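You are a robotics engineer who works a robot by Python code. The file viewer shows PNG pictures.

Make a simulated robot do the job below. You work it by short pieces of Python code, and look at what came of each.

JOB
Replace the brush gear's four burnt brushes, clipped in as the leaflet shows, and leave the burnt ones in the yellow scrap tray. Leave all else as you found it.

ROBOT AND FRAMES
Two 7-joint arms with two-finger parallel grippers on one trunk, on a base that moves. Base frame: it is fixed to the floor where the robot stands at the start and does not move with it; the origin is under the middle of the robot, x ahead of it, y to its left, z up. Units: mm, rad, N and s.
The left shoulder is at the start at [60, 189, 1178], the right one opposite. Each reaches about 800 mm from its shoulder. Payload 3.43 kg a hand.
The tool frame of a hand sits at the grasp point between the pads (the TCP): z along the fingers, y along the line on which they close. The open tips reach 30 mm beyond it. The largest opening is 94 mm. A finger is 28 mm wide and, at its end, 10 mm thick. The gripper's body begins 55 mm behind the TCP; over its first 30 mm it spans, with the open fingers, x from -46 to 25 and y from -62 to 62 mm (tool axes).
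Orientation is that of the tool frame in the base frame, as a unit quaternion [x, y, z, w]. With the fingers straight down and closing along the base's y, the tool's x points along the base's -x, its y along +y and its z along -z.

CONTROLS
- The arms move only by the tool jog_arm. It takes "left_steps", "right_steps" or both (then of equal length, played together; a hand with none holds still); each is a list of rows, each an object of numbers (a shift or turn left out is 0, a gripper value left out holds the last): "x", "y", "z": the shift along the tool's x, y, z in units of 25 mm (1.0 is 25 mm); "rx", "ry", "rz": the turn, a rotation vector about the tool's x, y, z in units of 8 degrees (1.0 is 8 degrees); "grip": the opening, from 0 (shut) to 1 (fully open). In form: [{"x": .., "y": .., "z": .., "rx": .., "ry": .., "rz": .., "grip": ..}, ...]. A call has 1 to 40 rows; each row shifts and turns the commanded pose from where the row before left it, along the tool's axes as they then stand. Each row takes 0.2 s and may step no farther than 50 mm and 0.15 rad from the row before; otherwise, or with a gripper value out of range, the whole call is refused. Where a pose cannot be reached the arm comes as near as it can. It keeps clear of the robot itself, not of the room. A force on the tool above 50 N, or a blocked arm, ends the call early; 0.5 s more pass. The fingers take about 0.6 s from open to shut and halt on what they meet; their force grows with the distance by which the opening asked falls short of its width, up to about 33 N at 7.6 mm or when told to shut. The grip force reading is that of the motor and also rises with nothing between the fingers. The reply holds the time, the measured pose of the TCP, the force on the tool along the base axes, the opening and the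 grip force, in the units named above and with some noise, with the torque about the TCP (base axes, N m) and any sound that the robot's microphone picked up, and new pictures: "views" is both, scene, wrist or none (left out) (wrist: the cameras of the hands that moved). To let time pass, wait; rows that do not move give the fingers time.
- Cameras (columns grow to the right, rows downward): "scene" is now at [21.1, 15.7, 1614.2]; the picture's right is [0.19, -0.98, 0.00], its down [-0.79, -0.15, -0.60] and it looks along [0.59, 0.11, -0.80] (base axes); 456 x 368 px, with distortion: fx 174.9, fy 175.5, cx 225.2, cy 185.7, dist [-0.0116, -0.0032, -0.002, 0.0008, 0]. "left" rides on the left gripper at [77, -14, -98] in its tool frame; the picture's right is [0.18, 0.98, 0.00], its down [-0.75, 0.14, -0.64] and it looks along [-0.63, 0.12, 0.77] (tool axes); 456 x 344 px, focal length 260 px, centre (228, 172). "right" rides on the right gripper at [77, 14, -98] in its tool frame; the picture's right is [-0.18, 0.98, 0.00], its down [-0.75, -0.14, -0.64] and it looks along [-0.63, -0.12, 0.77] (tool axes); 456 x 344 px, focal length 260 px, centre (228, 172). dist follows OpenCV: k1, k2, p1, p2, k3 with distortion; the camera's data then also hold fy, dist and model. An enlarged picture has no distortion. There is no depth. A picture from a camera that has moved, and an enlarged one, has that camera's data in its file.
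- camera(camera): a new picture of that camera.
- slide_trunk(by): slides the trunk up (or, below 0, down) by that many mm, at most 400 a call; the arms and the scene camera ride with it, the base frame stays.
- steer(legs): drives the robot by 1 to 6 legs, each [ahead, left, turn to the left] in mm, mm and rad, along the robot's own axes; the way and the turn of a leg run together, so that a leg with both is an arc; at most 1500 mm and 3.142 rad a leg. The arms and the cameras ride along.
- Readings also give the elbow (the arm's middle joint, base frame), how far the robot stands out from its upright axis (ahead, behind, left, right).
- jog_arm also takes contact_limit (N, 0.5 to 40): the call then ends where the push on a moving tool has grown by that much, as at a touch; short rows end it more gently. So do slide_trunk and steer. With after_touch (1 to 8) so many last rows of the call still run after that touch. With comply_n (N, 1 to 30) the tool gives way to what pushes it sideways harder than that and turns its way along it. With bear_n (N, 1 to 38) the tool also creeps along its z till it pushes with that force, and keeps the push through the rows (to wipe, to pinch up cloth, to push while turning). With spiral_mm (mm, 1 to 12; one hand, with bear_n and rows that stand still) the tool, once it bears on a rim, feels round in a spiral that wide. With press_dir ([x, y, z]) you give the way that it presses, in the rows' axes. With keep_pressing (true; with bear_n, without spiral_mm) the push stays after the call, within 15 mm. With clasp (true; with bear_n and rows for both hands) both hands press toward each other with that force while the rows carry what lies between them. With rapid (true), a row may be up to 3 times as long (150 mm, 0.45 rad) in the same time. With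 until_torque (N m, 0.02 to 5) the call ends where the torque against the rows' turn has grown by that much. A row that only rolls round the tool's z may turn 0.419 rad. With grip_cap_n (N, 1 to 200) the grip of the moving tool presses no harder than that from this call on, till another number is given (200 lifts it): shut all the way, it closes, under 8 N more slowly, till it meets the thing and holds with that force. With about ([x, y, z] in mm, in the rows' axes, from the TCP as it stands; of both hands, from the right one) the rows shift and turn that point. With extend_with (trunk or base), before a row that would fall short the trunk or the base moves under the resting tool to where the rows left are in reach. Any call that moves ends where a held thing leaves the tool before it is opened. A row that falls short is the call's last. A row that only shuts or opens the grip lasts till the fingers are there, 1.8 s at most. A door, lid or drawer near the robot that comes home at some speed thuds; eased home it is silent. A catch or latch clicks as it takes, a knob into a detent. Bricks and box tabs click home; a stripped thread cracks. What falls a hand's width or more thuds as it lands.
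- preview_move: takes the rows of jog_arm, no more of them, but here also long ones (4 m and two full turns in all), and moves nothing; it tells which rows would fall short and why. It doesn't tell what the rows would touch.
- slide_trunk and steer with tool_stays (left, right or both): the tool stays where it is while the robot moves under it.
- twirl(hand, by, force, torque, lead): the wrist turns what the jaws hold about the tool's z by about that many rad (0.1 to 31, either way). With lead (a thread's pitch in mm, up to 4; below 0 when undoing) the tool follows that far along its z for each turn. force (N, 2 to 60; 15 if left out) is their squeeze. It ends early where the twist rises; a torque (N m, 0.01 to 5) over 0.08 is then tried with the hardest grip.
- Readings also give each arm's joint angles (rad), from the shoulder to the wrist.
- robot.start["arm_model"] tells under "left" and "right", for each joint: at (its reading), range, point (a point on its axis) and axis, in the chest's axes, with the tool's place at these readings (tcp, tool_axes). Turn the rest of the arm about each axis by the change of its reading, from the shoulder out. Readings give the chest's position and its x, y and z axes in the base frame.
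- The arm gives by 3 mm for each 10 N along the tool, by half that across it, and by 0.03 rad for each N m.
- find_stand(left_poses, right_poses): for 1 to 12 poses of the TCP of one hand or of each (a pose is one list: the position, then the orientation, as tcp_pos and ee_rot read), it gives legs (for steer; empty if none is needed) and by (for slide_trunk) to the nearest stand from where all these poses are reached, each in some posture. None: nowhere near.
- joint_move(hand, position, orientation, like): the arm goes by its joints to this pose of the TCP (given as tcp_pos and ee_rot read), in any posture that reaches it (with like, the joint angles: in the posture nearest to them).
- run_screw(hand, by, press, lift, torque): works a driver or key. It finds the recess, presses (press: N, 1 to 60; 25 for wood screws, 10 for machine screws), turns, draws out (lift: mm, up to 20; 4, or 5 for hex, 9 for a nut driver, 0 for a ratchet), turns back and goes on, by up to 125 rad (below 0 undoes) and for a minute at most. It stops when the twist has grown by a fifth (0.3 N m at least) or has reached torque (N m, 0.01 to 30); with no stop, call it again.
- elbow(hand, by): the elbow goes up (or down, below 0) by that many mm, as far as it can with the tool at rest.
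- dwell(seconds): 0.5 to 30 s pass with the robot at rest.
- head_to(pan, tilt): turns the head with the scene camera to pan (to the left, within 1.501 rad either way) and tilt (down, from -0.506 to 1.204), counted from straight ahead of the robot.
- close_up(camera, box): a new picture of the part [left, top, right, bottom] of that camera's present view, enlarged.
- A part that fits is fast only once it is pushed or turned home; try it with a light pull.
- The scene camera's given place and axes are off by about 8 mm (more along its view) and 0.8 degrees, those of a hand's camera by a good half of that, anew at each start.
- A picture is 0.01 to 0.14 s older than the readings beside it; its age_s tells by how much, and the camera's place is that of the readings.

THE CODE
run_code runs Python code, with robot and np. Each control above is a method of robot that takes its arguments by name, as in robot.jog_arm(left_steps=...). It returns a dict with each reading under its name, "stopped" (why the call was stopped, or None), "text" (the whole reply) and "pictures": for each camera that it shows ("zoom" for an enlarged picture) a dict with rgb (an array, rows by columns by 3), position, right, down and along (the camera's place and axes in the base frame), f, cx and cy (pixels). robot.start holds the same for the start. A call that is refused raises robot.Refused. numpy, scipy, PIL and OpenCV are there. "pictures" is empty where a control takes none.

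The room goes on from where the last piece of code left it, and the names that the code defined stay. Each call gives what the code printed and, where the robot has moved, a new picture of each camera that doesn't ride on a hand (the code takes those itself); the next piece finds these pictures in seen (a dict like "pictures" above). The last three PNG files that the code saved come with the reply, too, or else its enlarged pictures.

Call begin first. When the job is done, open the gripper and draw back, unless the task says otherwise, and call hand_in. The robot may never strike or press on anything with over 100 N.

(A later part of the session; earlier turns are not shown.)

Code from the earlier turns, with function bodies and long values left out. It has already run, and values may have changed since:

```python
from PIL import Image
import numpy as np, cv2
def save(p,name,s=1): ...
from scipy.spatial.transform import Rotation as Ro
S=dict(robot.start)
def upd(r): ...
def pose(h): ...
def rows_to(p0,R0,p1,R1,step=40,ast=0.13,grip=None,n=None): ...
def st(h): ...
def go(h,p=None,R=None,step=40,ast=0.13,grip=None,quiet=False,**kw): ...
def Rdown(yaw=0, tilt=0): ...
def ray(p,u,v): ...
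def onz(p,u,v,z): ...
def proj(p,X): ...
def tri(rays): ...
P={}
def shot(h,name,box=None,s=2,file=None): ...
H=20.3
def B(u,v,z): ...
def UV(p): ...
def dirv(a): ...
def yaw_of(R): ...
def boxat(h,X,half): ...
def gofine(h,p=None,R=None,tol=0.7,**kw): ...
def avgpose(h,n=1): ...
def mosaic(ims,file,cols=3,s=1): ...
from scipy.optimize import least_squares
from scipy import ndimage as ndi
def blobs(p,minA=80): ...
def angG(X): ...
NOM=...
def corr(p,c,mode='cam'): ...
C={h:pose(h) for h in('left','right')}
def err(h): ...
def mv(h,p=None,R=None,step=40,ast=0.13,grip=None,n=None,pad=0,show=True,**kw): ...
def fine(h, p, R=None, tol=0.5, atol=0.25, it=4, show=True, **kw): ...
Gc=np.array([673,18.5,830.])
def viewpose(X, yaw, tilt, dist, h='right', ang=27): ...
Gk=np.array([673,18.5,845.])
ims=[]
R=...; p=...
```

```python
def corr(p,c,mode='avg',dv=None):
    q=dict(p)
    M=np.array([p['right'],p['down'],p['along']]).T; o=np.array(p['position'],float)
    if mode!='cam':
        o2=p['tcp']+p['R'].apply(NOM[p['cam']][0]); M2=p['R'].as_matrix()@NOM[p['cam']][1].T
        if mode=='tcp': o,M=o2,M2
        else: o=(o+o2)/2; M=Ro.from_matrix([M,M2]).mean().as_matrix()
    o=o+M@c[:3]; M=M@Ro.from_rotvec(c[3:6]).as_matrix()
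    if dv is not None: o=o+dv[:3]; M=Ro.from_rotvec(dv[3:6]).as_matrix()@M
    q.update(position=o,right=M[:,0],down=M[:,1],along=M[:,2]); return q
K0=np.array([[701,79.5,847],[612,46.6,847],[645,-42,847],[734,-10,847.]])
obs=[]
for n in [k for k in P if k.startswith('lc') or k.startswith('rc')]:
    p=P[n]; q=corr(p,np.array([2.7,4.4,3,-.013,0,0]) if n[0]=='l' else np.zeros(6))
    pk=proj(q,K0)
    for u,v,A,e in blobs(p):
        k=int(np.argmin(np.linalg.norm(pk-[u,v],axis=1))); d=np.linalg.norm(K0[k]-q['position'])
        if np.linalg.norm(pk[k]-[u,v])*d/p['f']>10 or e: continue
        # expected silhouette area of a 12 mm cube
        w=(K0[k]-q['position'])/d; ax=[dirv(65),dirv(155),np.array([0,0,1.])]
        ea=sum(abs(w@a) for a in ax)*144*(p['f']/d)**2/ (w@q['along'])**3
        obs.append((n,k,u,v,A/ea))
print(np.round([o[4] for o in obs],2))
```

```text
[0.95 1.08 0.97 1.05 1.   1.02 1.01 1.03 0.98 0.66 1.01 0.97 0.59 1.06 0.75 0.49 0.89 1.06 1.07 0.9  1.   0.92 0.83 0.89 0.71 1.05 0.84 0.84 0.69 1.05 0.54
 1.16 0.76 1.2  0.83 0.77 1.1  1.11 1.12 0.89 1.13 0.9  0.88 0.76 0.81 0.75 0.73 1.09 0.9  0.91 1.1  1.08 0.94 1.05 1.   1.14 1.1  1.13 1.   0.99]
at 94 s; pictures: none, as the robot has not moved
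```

```python
def bmask(p):
    a=cv2.GaussianBlur(p['rgb'].astype(np.float32),(0,0),0.6)
    s=(a[...,2]-a[...,0])/(a[...,2]+a[...,0]+25); s2=(a[...,2]-a[...,1])/(a[...,2]+a[...,1]+25)
    m=(s>0.2)&(s2>0.12)
    m=ndi.binary_opening(m,iterations=2); return ndi.binary_fill_holes(m)
def blobs(p,minA=150):
    m=bmask(p);L,n=ndi.label(m); out=[]
    for k in range(1,n+1):
        ys,xs=np.nonzero(L==k)
        if len(xs)<minA: continue
        edge=xs.min()==0 or ys.min()==0 or xs.max()==m.shape[1]-1 or ys.max()==m.shape[0]-1
        out.append((xs.mean()+.5,ys.mean()+.5,len(xs),edge))
    return out
obs=[];ims=[]
for n in [k for k in P if k.startswith('lc') or k.startswith('rc')]:
    p=P[n]; q=corr(p,np.array([2.7,4.4,3,-.013,0,0]) if n[0]=='l' else np.zeros(6))
    pk=proj(q,K0); m=bmask(p); im=p['rgb'].copy(); im[m^ndi.binary_erosion(m)]=[255,255,0]
    for u,v,A,e in blobs(p):
        k=int(np.argmin(np.linalg.norm(pk-[u,v],axis=1))); d=np.linalg.norm(K0[k]-q['position'])
        if np.linalg.norm(pk[k]-[u,v])*d/p['f']>10 or e: continue
        w=(K0[k]-q['position'])/d; ax=[dirv(65),dirv(155),np.array([0,0,1.])]
        ea=sum(abs(w@a) for a in ax)*144*(p['f']/d)**2/ (w@q['along'])**3
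        obs.append((n,k,u,v,A/ea))
        c=cv2.getRectSubPix(im,(64,64),(u,v)); c=cv2.resize(c,(128,128),interpolation=cv2.INTER_NEAREST)
        cv2.putText(c,f'{len(obs)-1} {A/ea:.2f}',(2,12),0,.45,(0,255,0),1); ims.append(c)
mosaic(ims,'a.png',cols=10)
```

```text
at 94 s; pictures: a.png
```

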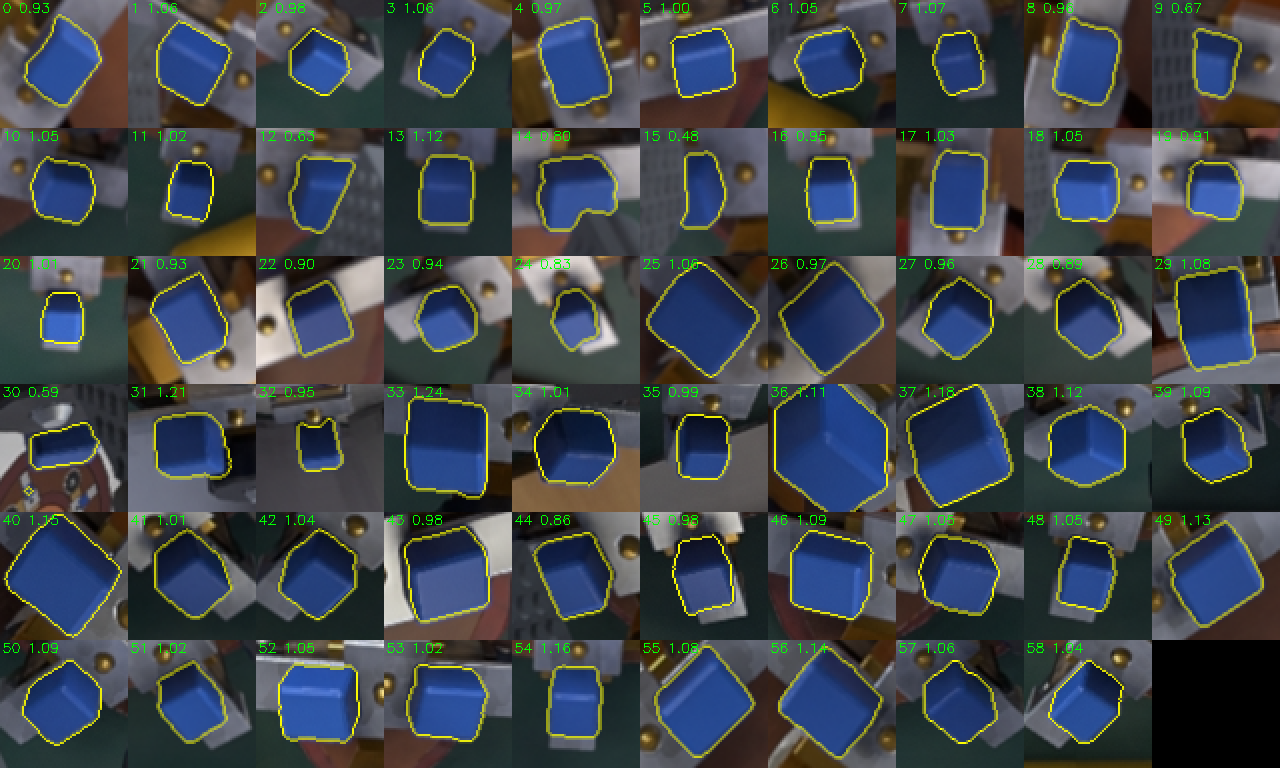

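```python
ob=[o for i,o in enumerate(obs) if i not in(9,12,14,15,30,32,44)]
names=sorted({o[0] for o in ob})
for mode in('cam','tcp','avg'):
    def res(x):
        K=x[12:24].reshape(4,3); dv=x[24:].reshape(-1,6); out=[]
        Q={n:corr(P[n],x[:6] if n[0]=='l' else x[6:12],mode,dv[j]) for j,n in enumerate(names)}
        for n,k,u,v,_ in ob:
            q=Q[n]; d=np.linalg.norm(K[k]-q['position'])
            out+=list((proj(q,K[k])[0]-[u,v])*d/q['f']/0.2)
        return np.r_[out,x[:3]/3,x[3:6]/.007,x[6:9]/3,x[9:12]/.007,(dv/[.5,.5,.5,.0015,.0015,.0015]).ravel()]
    s=least_squares(res,np.r_[np.zeros(12),K0.ravel(),np.zeros(6*len(names))],x_scale='jac')
    cov=np.linalg.inv(s.jac.T@s.jac); sd=np.sqrt(np.diag(cov))
    print(mode,'cost',round(2*s.cost,1),'L',s.x[:3],np.degrees(s.x[3:6]),'R',s.x[6:9],np.degrees(s.x[9:12]),'rms',.2*np.sqrt(np.mean(s.fun[:2*len(ob)]**2)))
    print(s.x[12:24].reshape(4,3),'sd',sd[:3],sd[6:9],sd[12:15]); print('dv rms',s.x[24:].reshape(-1,6)[:,:3].std(0))
CAL={'left':s.x[:6].copy(),'right':s.x[6:12].copy()}; KN=s.x[12:24].reshape(4,3).copy()
Gc=KN.mean(0); print(Gc,[ (np.degrees(np.arctan2(*(k-Gc)[[1,0]]))%360,np.linalg.norm((k-Gc)[:2])) for k in KN])
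```

```text
cam cost 92.1 L [4.   3.12 2.89] [-0.4  -0.18 -0.23] R [-1.03  0.01  4.5 ] [-0.09  0.1   0.01] rms 0.1261302785822038
[[701.46  79.77 841.53]
 [611.36  46.85 840.82]
 [644.67 -43.78 840.62]
 [734.77 -10.4  840.91]] sd [0.63 0.76 1.58] [0.72 0.84 1.51] [0.33 0.42 0.87]
dv rms [0.37 0.29 0.41]
tcp cost 81.1 L [4.24 3.57 1.89] [-0.39 -0.36 -0.08] R [0.29 1.09 3.92] [-0.11 -0.18  0.17] rms 0.12626900962890708
[[702.    80.01 841.99]
 [611.58  47.4  841.37]
 [644.56 -43.56 841.11]
 [734.97 -10.46 841.37]] sd [0.63 0.76 1.58] [0.72 0.84 1.51] [0.33 0.42 0.87]
dv rms [0.38 0.32 0.23]
avg cost 64.9 L [4.11 3.35 2.44] [-0.39 -0.27 -0.16] R [-0.38  0.55  4.26] [-0.1  -0.03  0.09] rms 0.12127542357836128
[[701.72  79.88 841.76]
 [611.48  47.12 841.09]
 [644.63 -43.66 840.87]
 [734.86 -10.42 841.14]] sd [0.63 0.76 1.58] [0.72 0.84 1.51] [0.33 0.42 0.87]
dv rms [0.24 0.19 0.25]
[673.17  18.23 841.22] [(np.float64(65.15137176233851), np.float64(67.9375754115594)), (np.float64(154.90860370008465), np.float64(68.12041116234899)), (np.float64(245.2390863960814), np.float64(68.15099516332712)), (np.float64(335.0879459872534), np.float64(68.01550841108897))]
at 94 s; pictures: none, as the robot has not moved
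```

```python
DV={n:s.x[24:].reshape(-1,6)[j] for j,n in enumerate(names)}
G0=np.array([673.17,18.23,0]); A0=65.1
def hf(k): a=A0+90*k; return np.array([dirv(a),dirv(a+90),[0,0,1]]).T
def W(k,r,t,z): return G0+hf(k)@np.array([r,t,z],float)
def Lh(k,X): return (np.array(X)-G0)@hf(k)
def cam(n,dv=None,mode='avg'):
    p=P[n]; return corr(p,CAL[p['cam']],mode,DV.get(n) if dv is None else dv)
def hit(q,k,u,v,ax,val,s=2.5):
    o,d=ray(q,u/s,v/s); o=Lh(k,o); d=d@hf(k); i='rtz'.index(ax); return o+d*(val-o[i])/d[i]
qa=cam('s0a',DV['rc0']); qb=cam('s0b',DV['rc0'])
print('side')
for nm,(u,v),t in [('knob bo',(300,508),-6),('knob bi',(466,483),-6),('knob to',(306,660),-6),('knob ti',(472,635),-6),('pin tip',(553,526),0),('pin base',(553,484),0),
  ('holder bo',(350,142),-9),('holder to',(365,448),-9),('brush b',(237,201),-6),('brush t',(246,440),-6),('cap b',(205,213),-6),('cap t',(215,440),-6),
  ('tail b',(103,347),-6),('tail t',(108,522),-6),('roll',(166,345),-5),('roll r',(205,345),-5),('flange bo',(402,350),-11),('flange to',(408,452),-11),('flange ti',(610,410),-11),('holder ti far',(723,465),9),('plate ti far',(682,480),11)]:
    print(nm,hit(qa,3,u,v,'t',t))
print('end')
for nm,(u,v),r in [('knob l',(490,497),74),('knob r',(645,470),74),('tail bl',(426,197),90),('tail br',(597,166),90),('tail tl',(453,388),90),('tail tr',(622,357),90),
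   ('brush bl',(437,143),82),('brush br',(592,118),82),('holder br',(648,177),69),('holder tr',(692,493),69),('holder tl',(463,530),69),('flange rb',(706,410),66),('flange rb in',(692,411),66),('flange lb',(430,455),66),('flange lb in',(443,453),66),('flange rt',(720,505),66),('flange lt',(440,553),66),
   ('stud block',(245,248),69),('stud block l',(38,283),69),('nut r',(362,640),60),('nut l',(30,670),60),('stud tip',(205,787),60)]:
    print(nm,hit(qb,2,u,v,'r',r))
```

```text
side
knob bo [ 74.88  -6.   835.15]
knob bi [ 61.41  -6.   835.17]
knob to [ 75.    -6.   847.45]
knob ti [ 61.7  -6.  847.4]
pin tip [ 56.42   0.   837.74]
pin base [ 56.18   0.   834.28]
holder bo [ 68.18  -9.   806.53]
holder to [ 68.33  -9.   832.15]
brush b [ 78.88  -6.   808.6 ]
brush t [ 79.02  -6.   828.89]
cap b [ 81.6   -6.   809.18]
cap t [ 81.56  -6.   828.49]
tail b [ 90.57  -6.   819.22]
tail t [ 90.63  -6.   833.9 ]
roll [ 85.71  -5.   819.49]
roll r [ 82.46  -5.   820.01]
flange bo [ 64.27 -11.   825.42]
flange to [ 64.27 -11.   833.72]
flange ti [ 48.26 -11.   832.85]
holder ti far [ 44.37   9.   831.8 ]
plate ti far [ 48.36  11.   831.88]
end
knob l [ 74.     6.02 834.69]
knob r [ 74.    -5.66 834.6 ]
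tail bl [ 90.     6.37 819.  ]
tail br [ 90.    -5.76 819.01]
tail tl [ 90.     6.   833.98]
tail tr [ 90.    -5.71 833.84]
brush bl [ 82.     6.05 809.55]
brush br [ 82.    -5.55 809.85]
holder br [ 69.    -8.8  807.31]
holder tr [ 69.    -8.77 834.68]
holder tl [ 69.     8.91 834.61]
flange rb [ 66.   -10.69 826.52]
flange rb in [ 66.    -9.61 826.4 ]
flange lb [ 66.    11.2  826.37]
flange lb in [ 66.    10.15 826.38]
flange rt [ 66.   -10.72 834.64]
flange lt [ 66.    11.26 834.79]
stud block [ 69.    23.87 807.13]
stud block l [ 69.    41.15 806.91]
nut r [ 60.    19.07 838.39]
nut l [ 60.    46.67 836.35]
stud tip [ 60.    32.87 848.72]
at 94 s; pictures: none, as the robot has not moved
```

```python
mv('right',B(560,-330,960),Rdown(H+20))
def grip(h,w,pad=2,**kw):
    r=upd(robot.jog_arm(**{h+'_steps':[{'grip':float(np.clip(w/94,0,1))}]+[{'x':0.0}]*pad},**kw)); return r
def tcam(n):
    # camera of picture n in its hand's tool frame (calibrated)
    p=P[n];h=p['cam'];c=CAL[h];M=NOM[h][1].T;o=NOM[h][0]+M@c[:3];M=M@Ro.from_rotvec(c[3:6]).as_matrix()
    q=dict(p);q.update(position=o,right=M[:,0],down=M[:,1],along=M[:,2]);return q
mv('left',B(520,200,900),Rdown(H))
grip('left',18); st('left')
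shot('left','f18',box=[128,70,328,221],file='a.png',s=2.5)
grip('left',60); st('left')
shot('left','f60',box=[108,60,348,241],file='b.png',s=2.5)
grip('right',18); st('right')
shot('right','fr18',box=[128,70,328,221],file='c.png',s=2.5)
```

```text
right at [ 642.2 -114.3  959.3] err [ 2.49  0.92 -0.7 ] [0.03 0.25 0.45] F [-0.2, 0.1, -0.6] w 94.2 gf 0.1 
left at [418.5 368.6 897.6] err [ 0.18  0.62 -2.4 ] [-0.25  0.07 -0.02] F [-0.2, 0.0, -0.4] w 93.9 gf 0.0 
left p [418.6 368.3 897.6] z [-0. -0. -1.] y [-0.35  0.94 -0.  ] F [-0.1, -0.7, -0.3] T [0.01, -0.02, 0.02] w 17.7 gf 0.0 stop None
left p [418.6 368.2 897.5] z [ 0. -0. -1.] y [-0.35  0.94 -0.  ] F [0.2, 0.1, 0.7] T [-0.03, 0.02, -0.01] w 59.6 gf 0.1 stop None
right p [ 642.  -113.9  959.3] z [ 0.  0. -1.] y [-0.65  0.76 -0.  ] F [0.3, -0.6, -0.2] T [0.0, 0.01, 0.02] w 18.2 gf 0.2 stop None
at 102 s; pictures: scene, a.png, b.png, c.png
```

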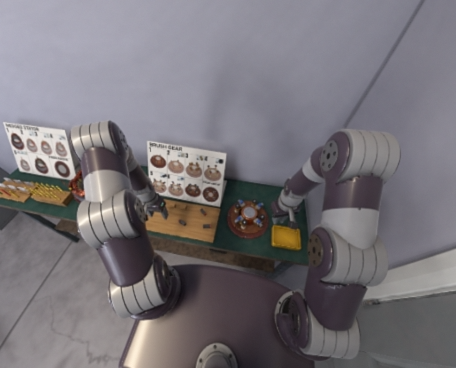

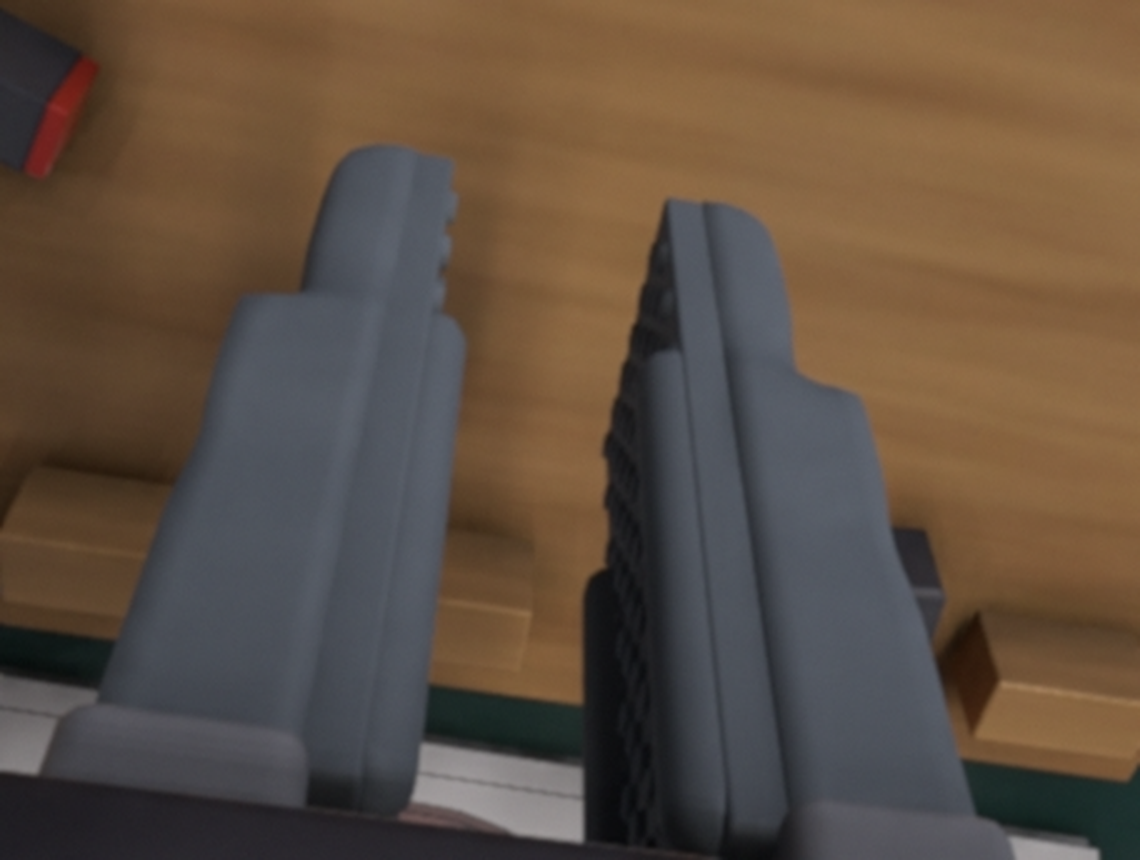

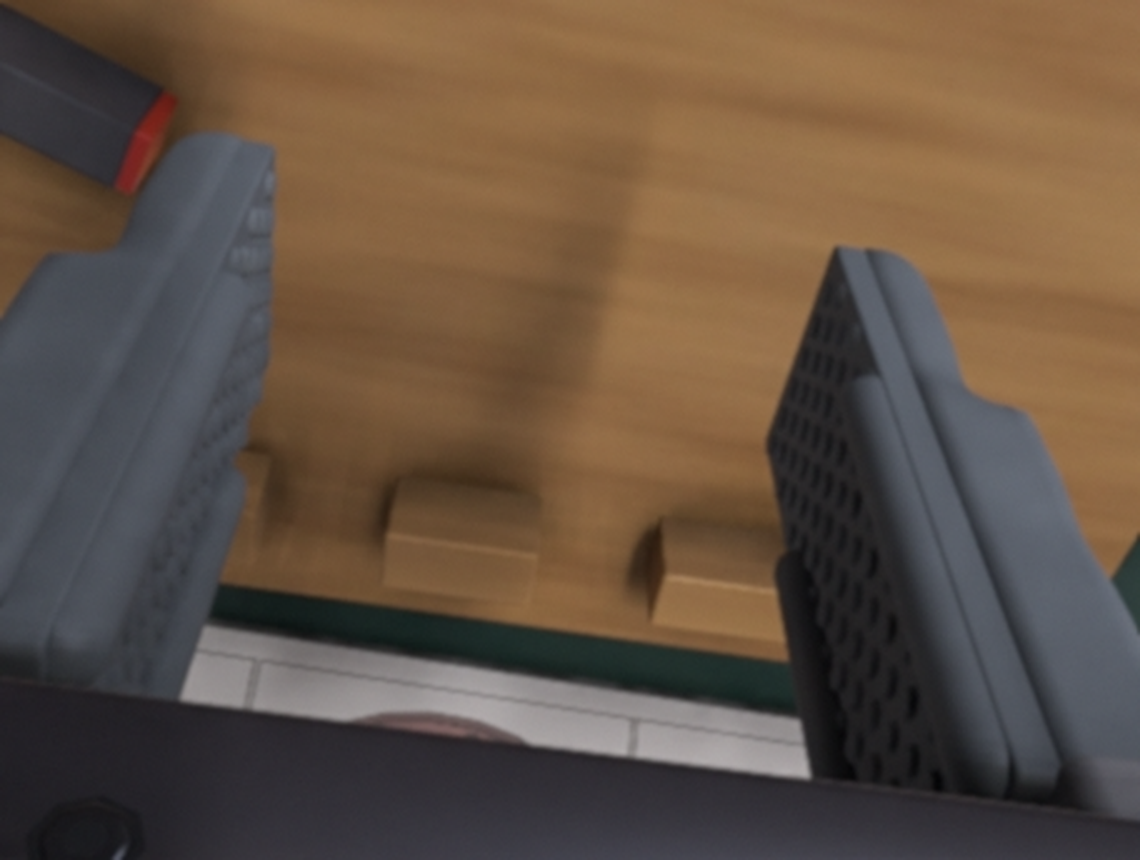

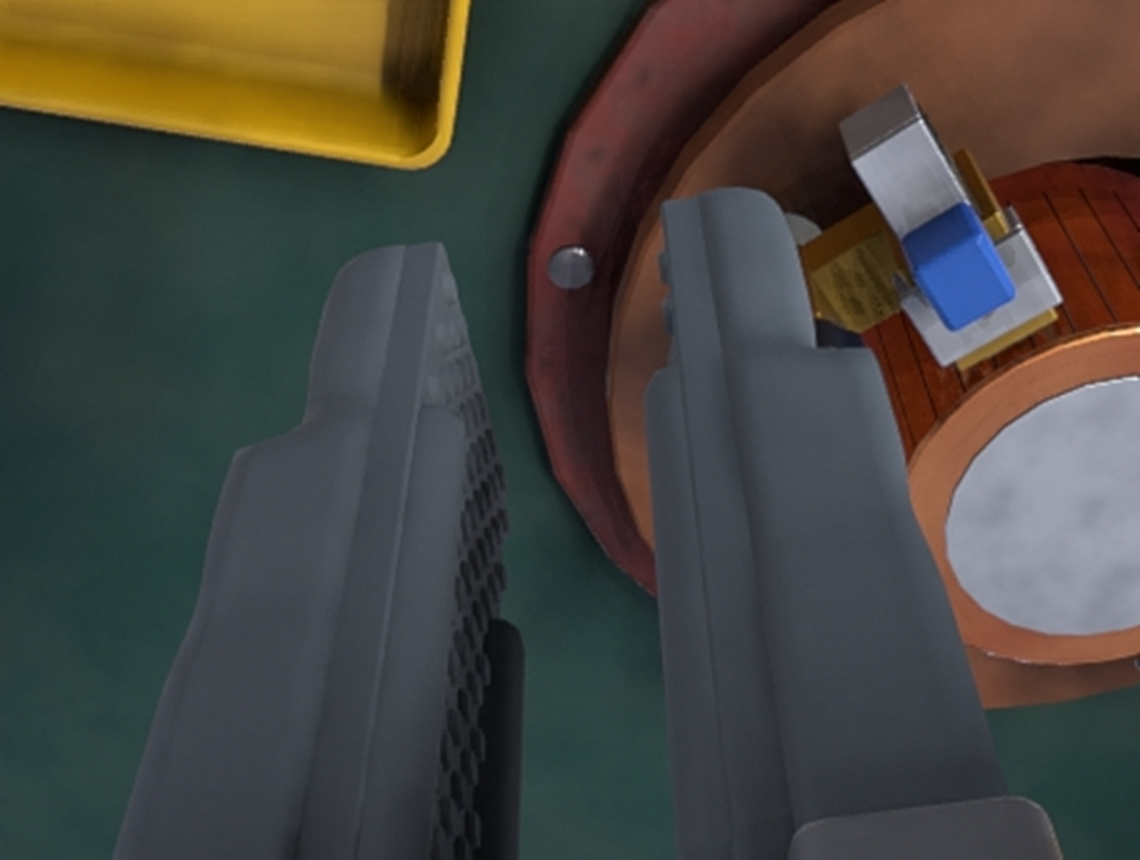

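```python
def onplane(q,u,v,i,val,s=2.5):
    o,d=ray(q,u/s,v/s); return o+d*(val-o[i])/d[i]
q1,q2,q3=tcam('f18'),tcam('f60'),tcam('fr18')
dw=(59.6-17.7)/2
def st2(a,b,sg):
    o,d=ray(q2,b[0]/2.5,b[1]/2.5); return tri([ray(q1,a[0]/2.5,a[1]/2.5),(o-[0,sg*dw,0],d)])
print('tip -y',st2((452,158),(273,147),-1)); print('tip +y',st2((668,199),(836,248),1))
print('step -y',st2((240,296),(48,255),-1)); print('step +y',st2((860,396),(1027,413),1))
print('step in -y',st2((302,291),(118,247),-1)); print('step in +y',st2((797,372),(966,390),1))
print('far tip +y',st2((606,440),(768,443),1))
print('rail +y',st2((665,352),(865,378),1))
for x in (10,14):
  print(x)
  for nm,(u,v) in [('tip',(452,158)),('tipo',(345,160)),('stepin',(302,291)),('step',(240,296)),('k',(200,440)),('top',(100,700)),('rail',(465,345)),('railtop',(412,790))]:
    print(' ',nm,onplane(q1,u,v,0,x))
print([onplane(q3,u,v,0,14) for u,v in[(441,242),(665,202)]])
```

```text
tip -y (array([16.03, -9.84, 26.56]), [0.14845577372702462, 0.14845577372702756])
tip +y (array([15.81,  9.93, 26.57]), [0.10537761690444308, 0.10537761690443936])
step -y (array([ 16.05, -23.51,  -2.41]), [0.046021200059006284, 0.04602120005899968])
step +y (array([16.38, 23.5 , -2.67]), [0.002267806219167747, 0.002267806219167945])
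step in -y (array([ 13.46, -19.79,   4.7 ]), [0.24372086456382536, 0.24372086456382386])
step in +y (array([14.17, 19.87,  3.28]), [0.08465439033240271, 0.08465439033240975])
far tip +y (array([-9.46,  9.28, 23.94]), [0.13252589491384018, 0.1325258949138463])
rail +y (array([15.46,  8.58,  0.52]), [0.06624073664833197, 0.06624073664832512])
10
  tip [10.   -9.91 39.99]
  tipo [ 10.   -19.9   35.45]
  stepin [ 10.   -20.37  10.11]
  step [ 10.   -25.02   7.75]
  k [ 10.   -24.32 -12.35]
  top [ 10.   -24.91 -38.37]
  rail [10.   -6.57  5.88]
  railtop [ 10.    -6.71 -42.11]
14
  tip [14.   -9.86 31.31]
  tipo [ 14.   -19.23  27.05]
  stepin [ 14.   -19.67   3.3 ]
  step [ 14.   -24.03   1.09]
  k [ 14.   -23.37 -17.75]
  top [ 14.   -23.93 -42.13]
  rail [14.   -6.73 -0.67]
  railtop [ 14.    -6.87 -45.63]
[array([ 14.  , -10.24,  28.73]), array([14.  , 10.47, 28.91])]
at 102 s; pictures: none, as the robot has not moved
```

```python
mv('left',B(480,100,930),Rdown(H)); 
mv('right',B(500,-330,960),Rdown(H+20))
grip('left',94);grip('right',94)
r=upd(robot.steer(legs=[[45,-8,0]])); print(r['stopped'],S['robot x, y, heading'],UV([*S['robot x, y, heading'][:2],0]),S['stands out'])
avgpose('left'); C={h:pose(h) for h in('left','right')}
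def checkG(n):
    q=cam(n); 
    for u,v,A,e in blobs(P[n]):
        X=onz(q,u,v,841.2); k=int(np.argmin(np.linalg.norm(KN-X,axis=1)))
        if np.linalg.norm(KN[k]-X)<15 and not e: print(k,X-KN[k],A)
q,R=viewpose(Gk,20,0,230,'left'); mv('left',q,R,pad=3); shot('left','k1',box=boxat('left',Gk,115),file='a.png'); checkG('k1')
```

```text
left at [412.6 259.2 929. ] err [-2.89 -1.12 -1.  ] [-0.11 -0.02  0.09] F [-0.1, -0.4, 0.8] w 59.6 gf 0.1 
right at [ 584.9 -135.3  960.2] err [1.47 0.74 0.2 ] [ 0.19 -0.18  0.09] F [-0.3, 1.6, -0.4] w 18.2 gf 0.1 
None [251.7, -90.3, 0.348] [ 204.74 -172.02    0.  ] [392.0, 262.0, 325.0, 259.0]
left at [650.2  -0.7 950.9] err [-1.61  0.86  0.24] [-0.02  0.11 -0.08] F [0.7, 0.7, 0.2] w 93.7 gf 0.0 
1 [-1.11  0.78  0.11] 1460
3 [-1.27  1.41  0.06] 1097
0 [-0.73  1.16 -0.56] 881
at 111 s; pictures: scene, a.png
```

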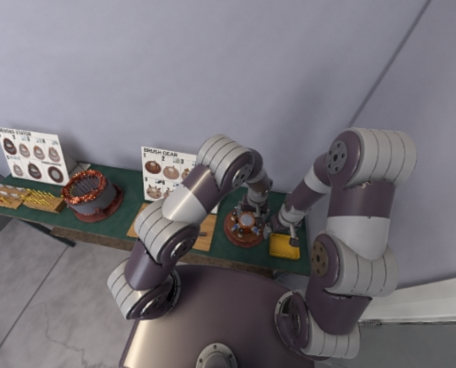

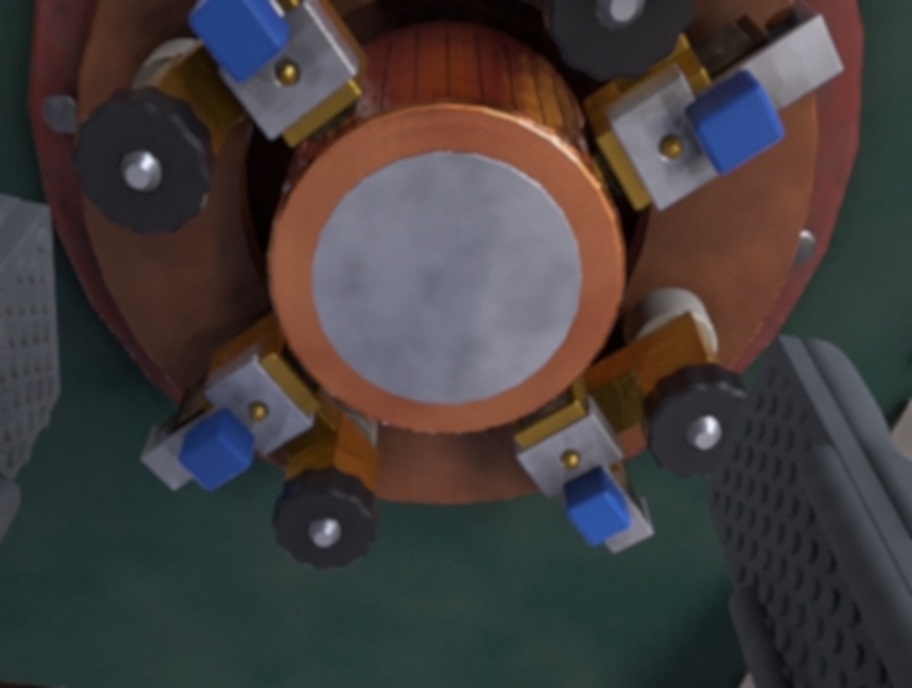

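```python
def meanoff(n,mode='avg'):
    q=cam(n,mode=mode); o=[]
    for u,v,A,e in blobs(P[n]):
        X=onz(q,u,v,841.2); k=int(np.argmin(np.linalg.norm(KN-X,axis=1)))
        if np.linalg.norm(KN[k]-X)<15 and not e and k in(0,1,3): o.append((X-KN[k])[:2])
    return np.mean(o,0)
bx=boxat('left',Gk,115)
base=C['left'][0].copy()
for d in [(0,0,0),(.5,0,0),(1,0,0),(1.5,0,0),(2,0,0),(3,0,0),(2,0,0),(1,0,0),(0,0,0),(0,1,0),(0,2,0),(0,3,0),(0,2,0),(0,1,0),(0,0,0),(0,0,-1),(0,0,-2),(0,0,-1),(0,0,0)]:
    mv('left',base+d,show=False,pad=2); p=shot('left','t',box=bx)
    print(d,'meas',p['tcp']-base,'off tcp',meanoff('t','tcp'),'off cam',meanoff('t','cam'),'true',(p['tcp']-base)[:2]-meanoff('t','tcp'))
```

```text
(0, 0, 0) meas [-1.61  0.96  0.34] off tcp [0.22 1.38] off cam [-1.43 -0.26] true [-1.83 -0.43]
(0.5, 0, 0) meas [-1.61  0.86  0.24] off tcp [0.17 1.26] off cam [-1.43 -0.25] true [-1.78 -0.41]
(1, 0, 0) meas [-0.51  0.16 -0.36] off tcp [-0.45  0.45] off cam [ 0.11 -0.35] true [-0.06 -0.3 ]
(1.5, 0, 0) meas [-0.61  0.16 -0.36] off tcp [-0.66  0.29] off cam [ 0.04 -0.4 ] true [ 0.05 -0.14]
(2, 0, 0) meas [-0.41  0.16 -0.26] off tcp [-1.73  0.57] off cam [-1.37 -0.19] true [ 1.32 -0.41]
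(3, 0, 0) meas [1.79 0.96 0.04] off tcp [0.01 0.78] off cam [-1.16 -0.13] true [1.77 0.17]
(2, 0, 0) meas [1.69 0.86 0.04] off tcp [-0.05  0.7 ] off cam [-1.12 -0.08] true [1.74 0.16]
(1, 0, 0) meas [1.69 0.86 0.04] off tcp [-0.05  0.71] off cam [-1.1  -0.09] true [1.74 0.14]
(0, 0, 0) meas [-1.71  0.26 -0.36] off tcp [-1.9   0.47] off cam [-0.69 -0.75] true [ 0.19 -0.21]
(0, 1, 0) meas [ 1.39  0.96 -0.76] off tcp [0.37 0.51] off cam [-1.01 -0.45] true [1.02 0.45]
(0, 2, 0) meas [-0.41  1.06 -1.06] off tcp [-0.84 -0.59] off cam [-0.59  0.66] true [0.43 1.65]
(0, 3, 0) meas [ 0.39  2.26 -0.36] off tcp [-0.56  0.28] off cam [-1.64  0.77] true [0.95 1.98]
(0, 2, 0) meas [-1.01  1.36 -0.36] off tcp [-1.25  0.21] off cam [-0.71  0.32] true [0.24 1.14]
(0, 1, 0) meas [-1.21  0.06 -1.96] off tcp [-2.12 -1.02] off cam [-0.02  1.1 ] true [0.91 1.08]
(0, 0, 0) meas [-1.91  1.66 -0.26] off tcp [-1.6   1.06] off cam [-0.6  -0.19] true [-0.32  0.6 ]
(0, 0, -1) meas [-1.71 -0.24 -1.06] off tcp [-1.34 -0.55] off cam [-0.42 -0.45] true [-0.37  0.3 ]
(0, 0, -2) meas [-2.31  0.96 -2.26] off tcp [-1.76  0.43] off cam [-1.85  0.6 ] true [-0.56  0.53]
(0, 0, -1) meas [-2.21  0.96 -2.26] off tcp [-1.75  0.45] off cam [-1.9   0.59] true [-0.47  0.51]
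(0, 0, 0) meas [-1.51  0.16 -1.46] off tcp [-0.88 -0.6 ] off cam [-0.67  0.01] true [-0.63  0.75]
at 125 s; pictures: scene, 219_zoom.png, 221_zoom.png, 223_zoom.png
```

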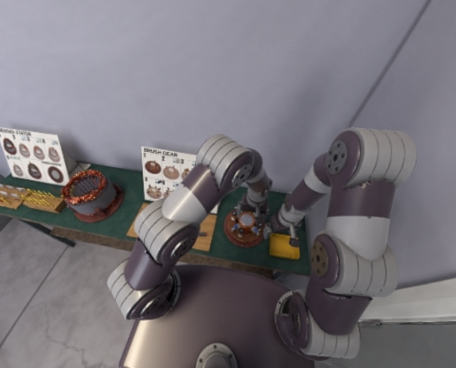

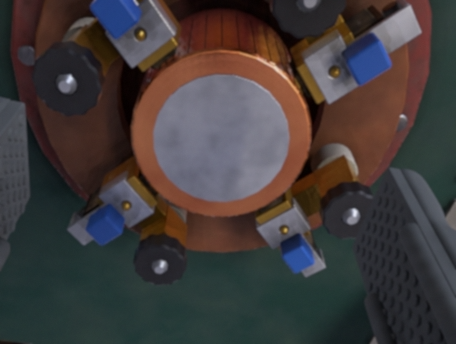

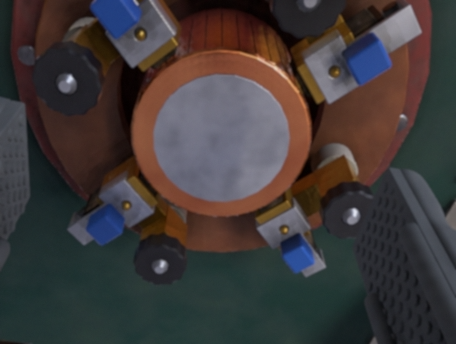

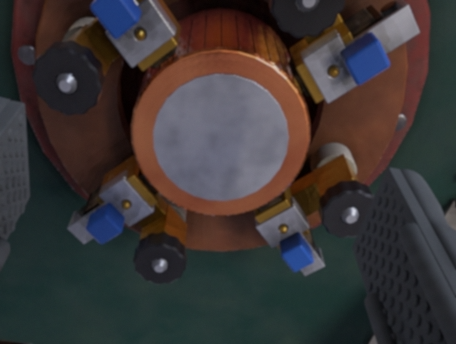

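```python
def box_edges(lo,hi):
    c=np.array([[x,y,z] for x in(lo[0],hi[0]) for y in(lo[1],hi[1]) for z in(lo[2],hi[2])],float)
    return [(c[i],c[j]) for i in range(8) for j in range(i+1,8) if bin(i^j).count('1')==1]
def circ(c,r,n=36):
    a=np.linspace(0,2*np.pi,n+1); p=np.array(c)+r*np.stack([np.cos(a),np.sin(a),0*a],1); return list(zip(p[:-1],p[1:]))
HOLD=((44.2,-9,806.3),(68.2,9,832.2))
BR=((41.6,-6,808.8),(79,6,828.8)); CAP=((79,-5.7,809.1),(81.6,5.7,828.5))
CLIP=[((61.5,-6,835),(75,6,847.3)),((48.3,-11,825.7),(64.3,11,834.2)),((64.3,-6,832.4),(90.6,6,834.2)),((89,-6,819),(90.6,6,834.2))]
def tf(E,f): return [(f(a),f(b)) for a,b in E]
def gearE(k,clip=True,brush=True):
    E=box_edges(*HOLD)+circ((56.2,0,837.7),.8,8)+circ((60,33,846),13.5)+circ((60,33,848.7),2,12)
    if clip:
        for b in CLIP:E+=box_edges(*b)
    if brush:E+=box_edges(*BR)
    return tf(E,lambda x:W(k,*x))
def overlay(q,sets,file=None,s=2.5,flip=False):
    im=cv2.resize(q['rgb'],None,fx=s,fy=s,interpolation=cv2.INTER_CUBIC)
    for E,col in sets:
        for a,b in E:
            u=(proj(q,[a,b])*s-.5)*16
            if np.abs(u).max()<1e6: cv2.line(im,tuple(int(x) for x in u[0]),tuple(int(x) for x in u[1]),col,1,cv2.LINE_AA,4)
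    if flip: im=im[::-1,::-1]
    if file: Image.fromarray(im).save(file)
    return im
allE=sum([gearE(k) for k in range(4)],[])+circ(G0+[0,0,832],41.6)+circ(G0+[0,0,832],32)
overlay(cam('rc11'),[(allE,(0,255,0))],'a.png',3)
overlay(cam('rc2'),[(allE,(0,255,0))],'b.png',3);
```

```text
at 125 s; pictures: a.png, b.png
```

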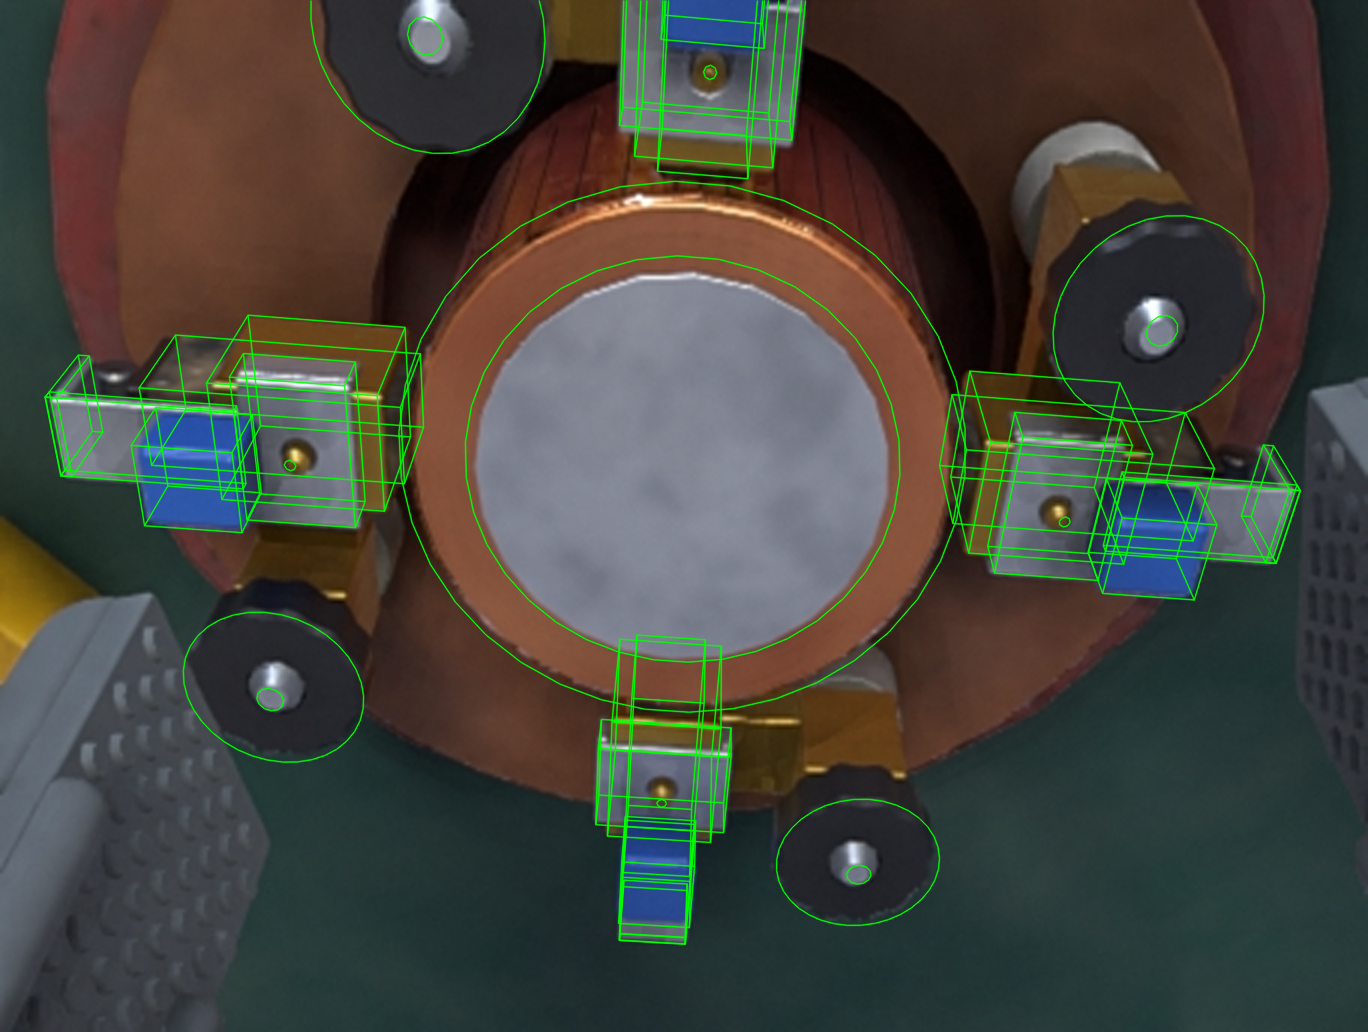

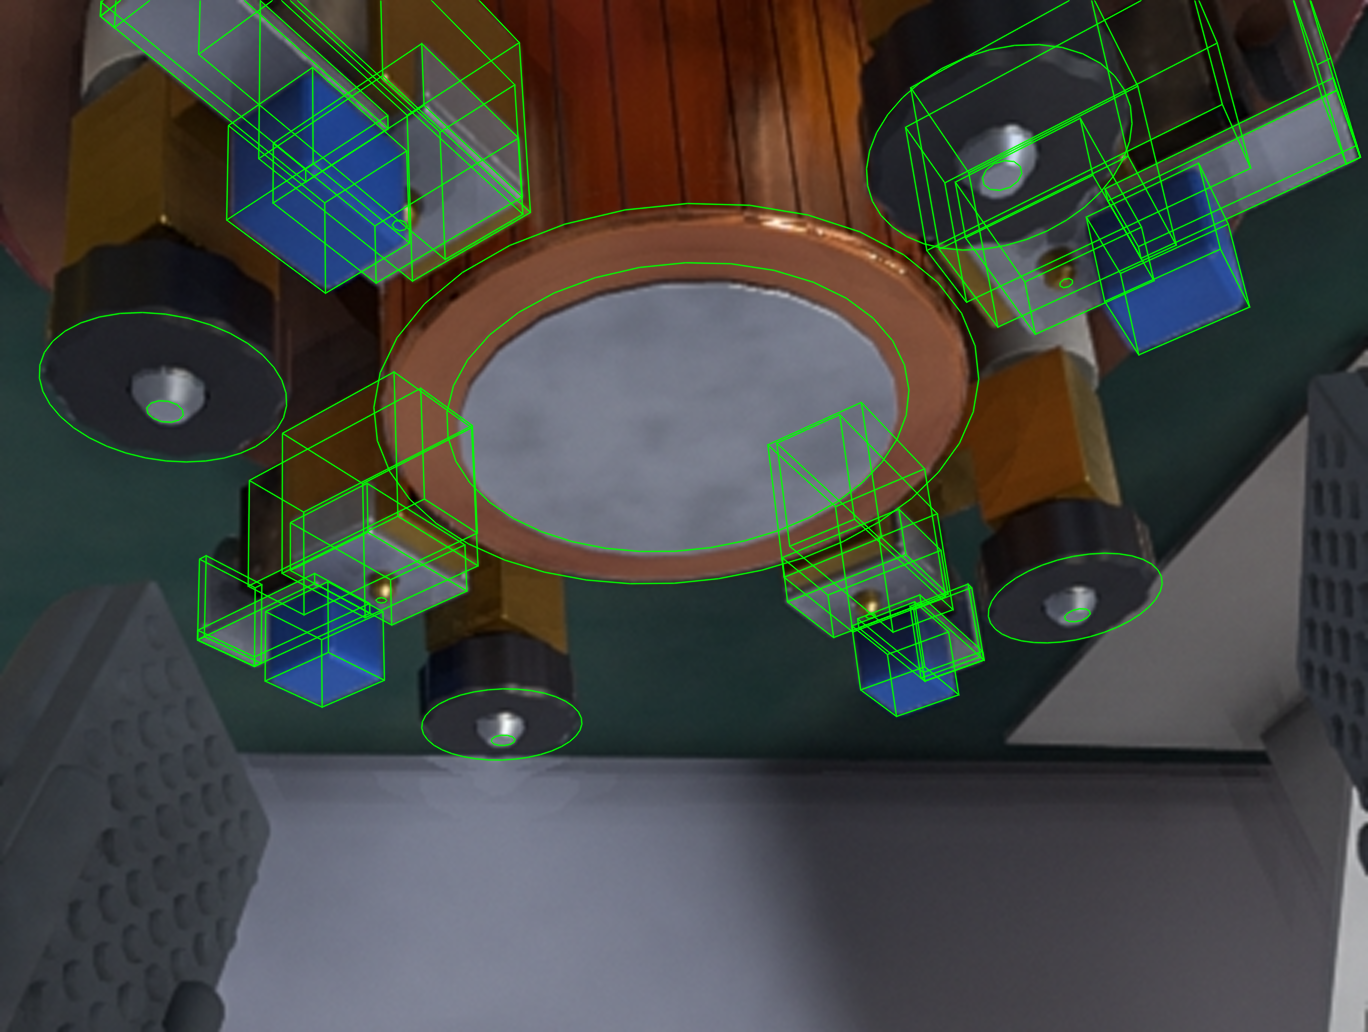

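```python
def push(h,d,lim,stepmm=1.0,show=True,**kw):
    # straight guarded move by the vector d
    p0,R0=C[h]; d=np.array(d,float); n=int(min(40,max(1,np.ceil(np.linalg.norm(d)/stepmm))))
    r=upd(robot.jog_arm(**{h+'_steps':rows_to(p0,R0,p0+d,R0,n=n)},contact_limit=lim,**kw))
    extra=[l for l in r['text'].split('\n') if not any(l.startswith(k) for k in('t:','left_','right_','trunk travel','robot x','stands out','chest','head pan','left joints allow','right joints allow'))]
    if r['stopped'] or 'out of reach' in r['text']: C[h]=(pose(h)[0],R0)
    else: C[h]=(p0+d,R0)
    if show: print(h,'push ->',pose(h)[0],'F',S[h+'_contact_force'],'T',S[h+'_wrist_torque'],'w',S[h+'_grip_width'],extra)
    return r
def force(h,t=0.6):
    upd(robot.dwell(seconds=t)); return np.array(S[h+'_contact_force'])
grip('left',0)
mv('left',G0+[0,0,875],Rdown(20),pad=2)
for i in range(2):
    r=push('left',[0,0,-20],3,stepmm=.6); print(force('left'),pose('left')[0])
    if i==0: shot('left','touch',box=[128,70,328,221],file='a.png')
    mv('left',C['left'][0]+[0,0,7],pad=2)
mv('left',G0+[0,0,930]); grip('left',94);
```

```text
left at [670.6  18.2 875.7] err [-2.57 -0.03  0.7 ] [ 0.07  0.25 -0.08] F [-0.2, -0.6, 0.2] w 0.3 gf 24.0 
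left push -> [670.5  18.5 863.2] F [0.5, 0.3, -0.3] T [0.03, 0.01, -0.03] w 0.3 ["stopped in row 24 (left hand): the force on the tool changed by as much as was asked; the commanded pose now lies on the row's line, as far along as the tool got"]
[-0.8 -0.2  0.4] [670.7  18.5 863.2]
left at [670.3  18.1 869.8] err [-0.2 -0.4 -0.4] [-0.04  0.23 -0.08] F [0.5, 0.1, -0.3] w 0.3 gf 24.1 
left push -> [671.3  20.  863.2] F [0.3, -0.2, -0.1] T [0.02, -0.01, 0.02] w 0.3 ["stopped in row 14 (left hand): the force on the tool changed by as much as was asked; the commanded pose now lies on the row's line, as far along as the tool got"]
[ 0.  -0.3  0.4] [671.4  20.  863.2]
left at [671.7  20.5 870.2] err [0.4 0.5 0. ] [-0.04  0.23 -0.08] F [0.5, 0.5, 0.2] w 0.3 gf 24.4 
left at [670.7  17.7 929.9] err [-2.47 -0.53 -0.1 ] [ 0.    0.   -0.08] F [0.1, -0.6, -0.3] w 0.3 gf 24.1
at 141 s; pictures: scene, a.png
```

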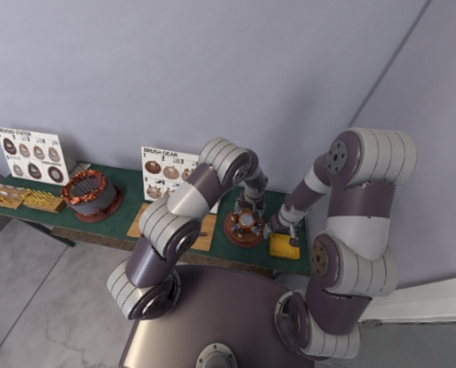

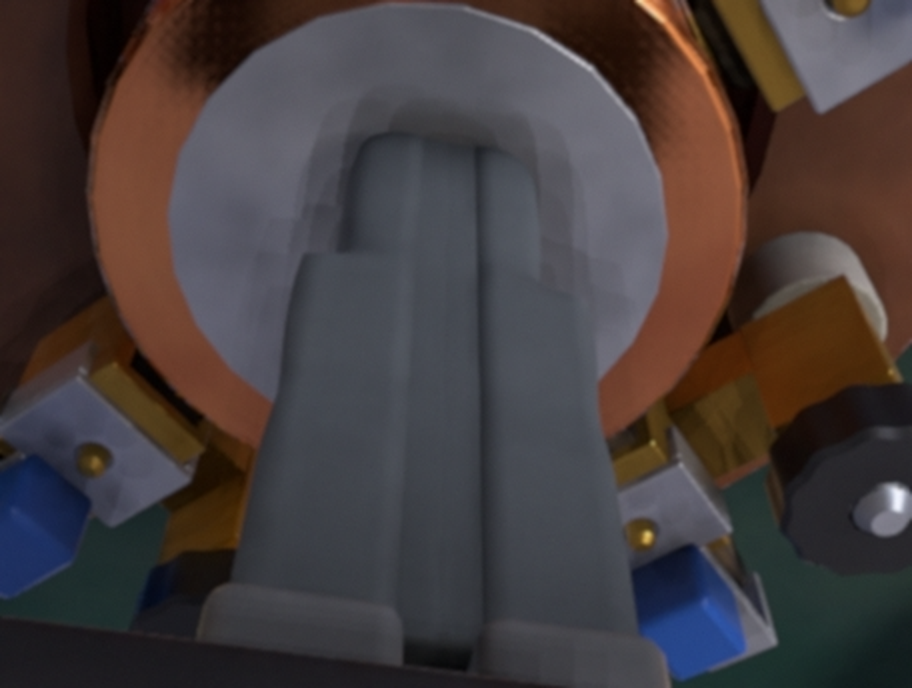

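```python
mv('left',B(560,100,930),Rdown(H),show=False)
X=B(650,300,775)
q,R=viewpose(X,H,0,210,'left',ang=30); mv('left',q,R,pad=3); shot('left','bd1',box=[120,60,330,218],file='a.png',s=2.5); print(UV(q))
q,R=viewpose(X,H+65,0,210,'left',ang=30); mv('left',q,R,pad=3); shot('left','bd2',box=[120,60,330,218],file='b.png',s=2.5); print(UV(q))
X=B(650,180,775)
q,R=viewpose(X,H,0,210,'left',ang=30); mv('left',q,R,pad=3); shot('left','bd3',box=[120,60,330,218],file='c.png',s=2.5)
```

```text
left at [484.1 487.5 856.4] err [ 0.95 -1.1  -1.34] [-0.15  0.21 -0.15] F [-0.4, 0.5, -0.3] w 94.0 gf 0.0 
[622.65 290.63 857.74]
left at [511.1 476.9 858.4] err [-1.55 -1.95  0.66] [ 0.    0.   -0.24] F [1.0, -0.5, -0.7] w 94.0 gf 0.0 
[646.94 271.25 857.74]
left at [524.8 375.  858.2] err [ 0.02 -1.05  0.46] [-0.21 -0.15  0.09] F [0.0, -0.4, -0.1] w 94.0 gf 0.1
at 151 s; pictures: scene, a.png, b.png, c.png
```

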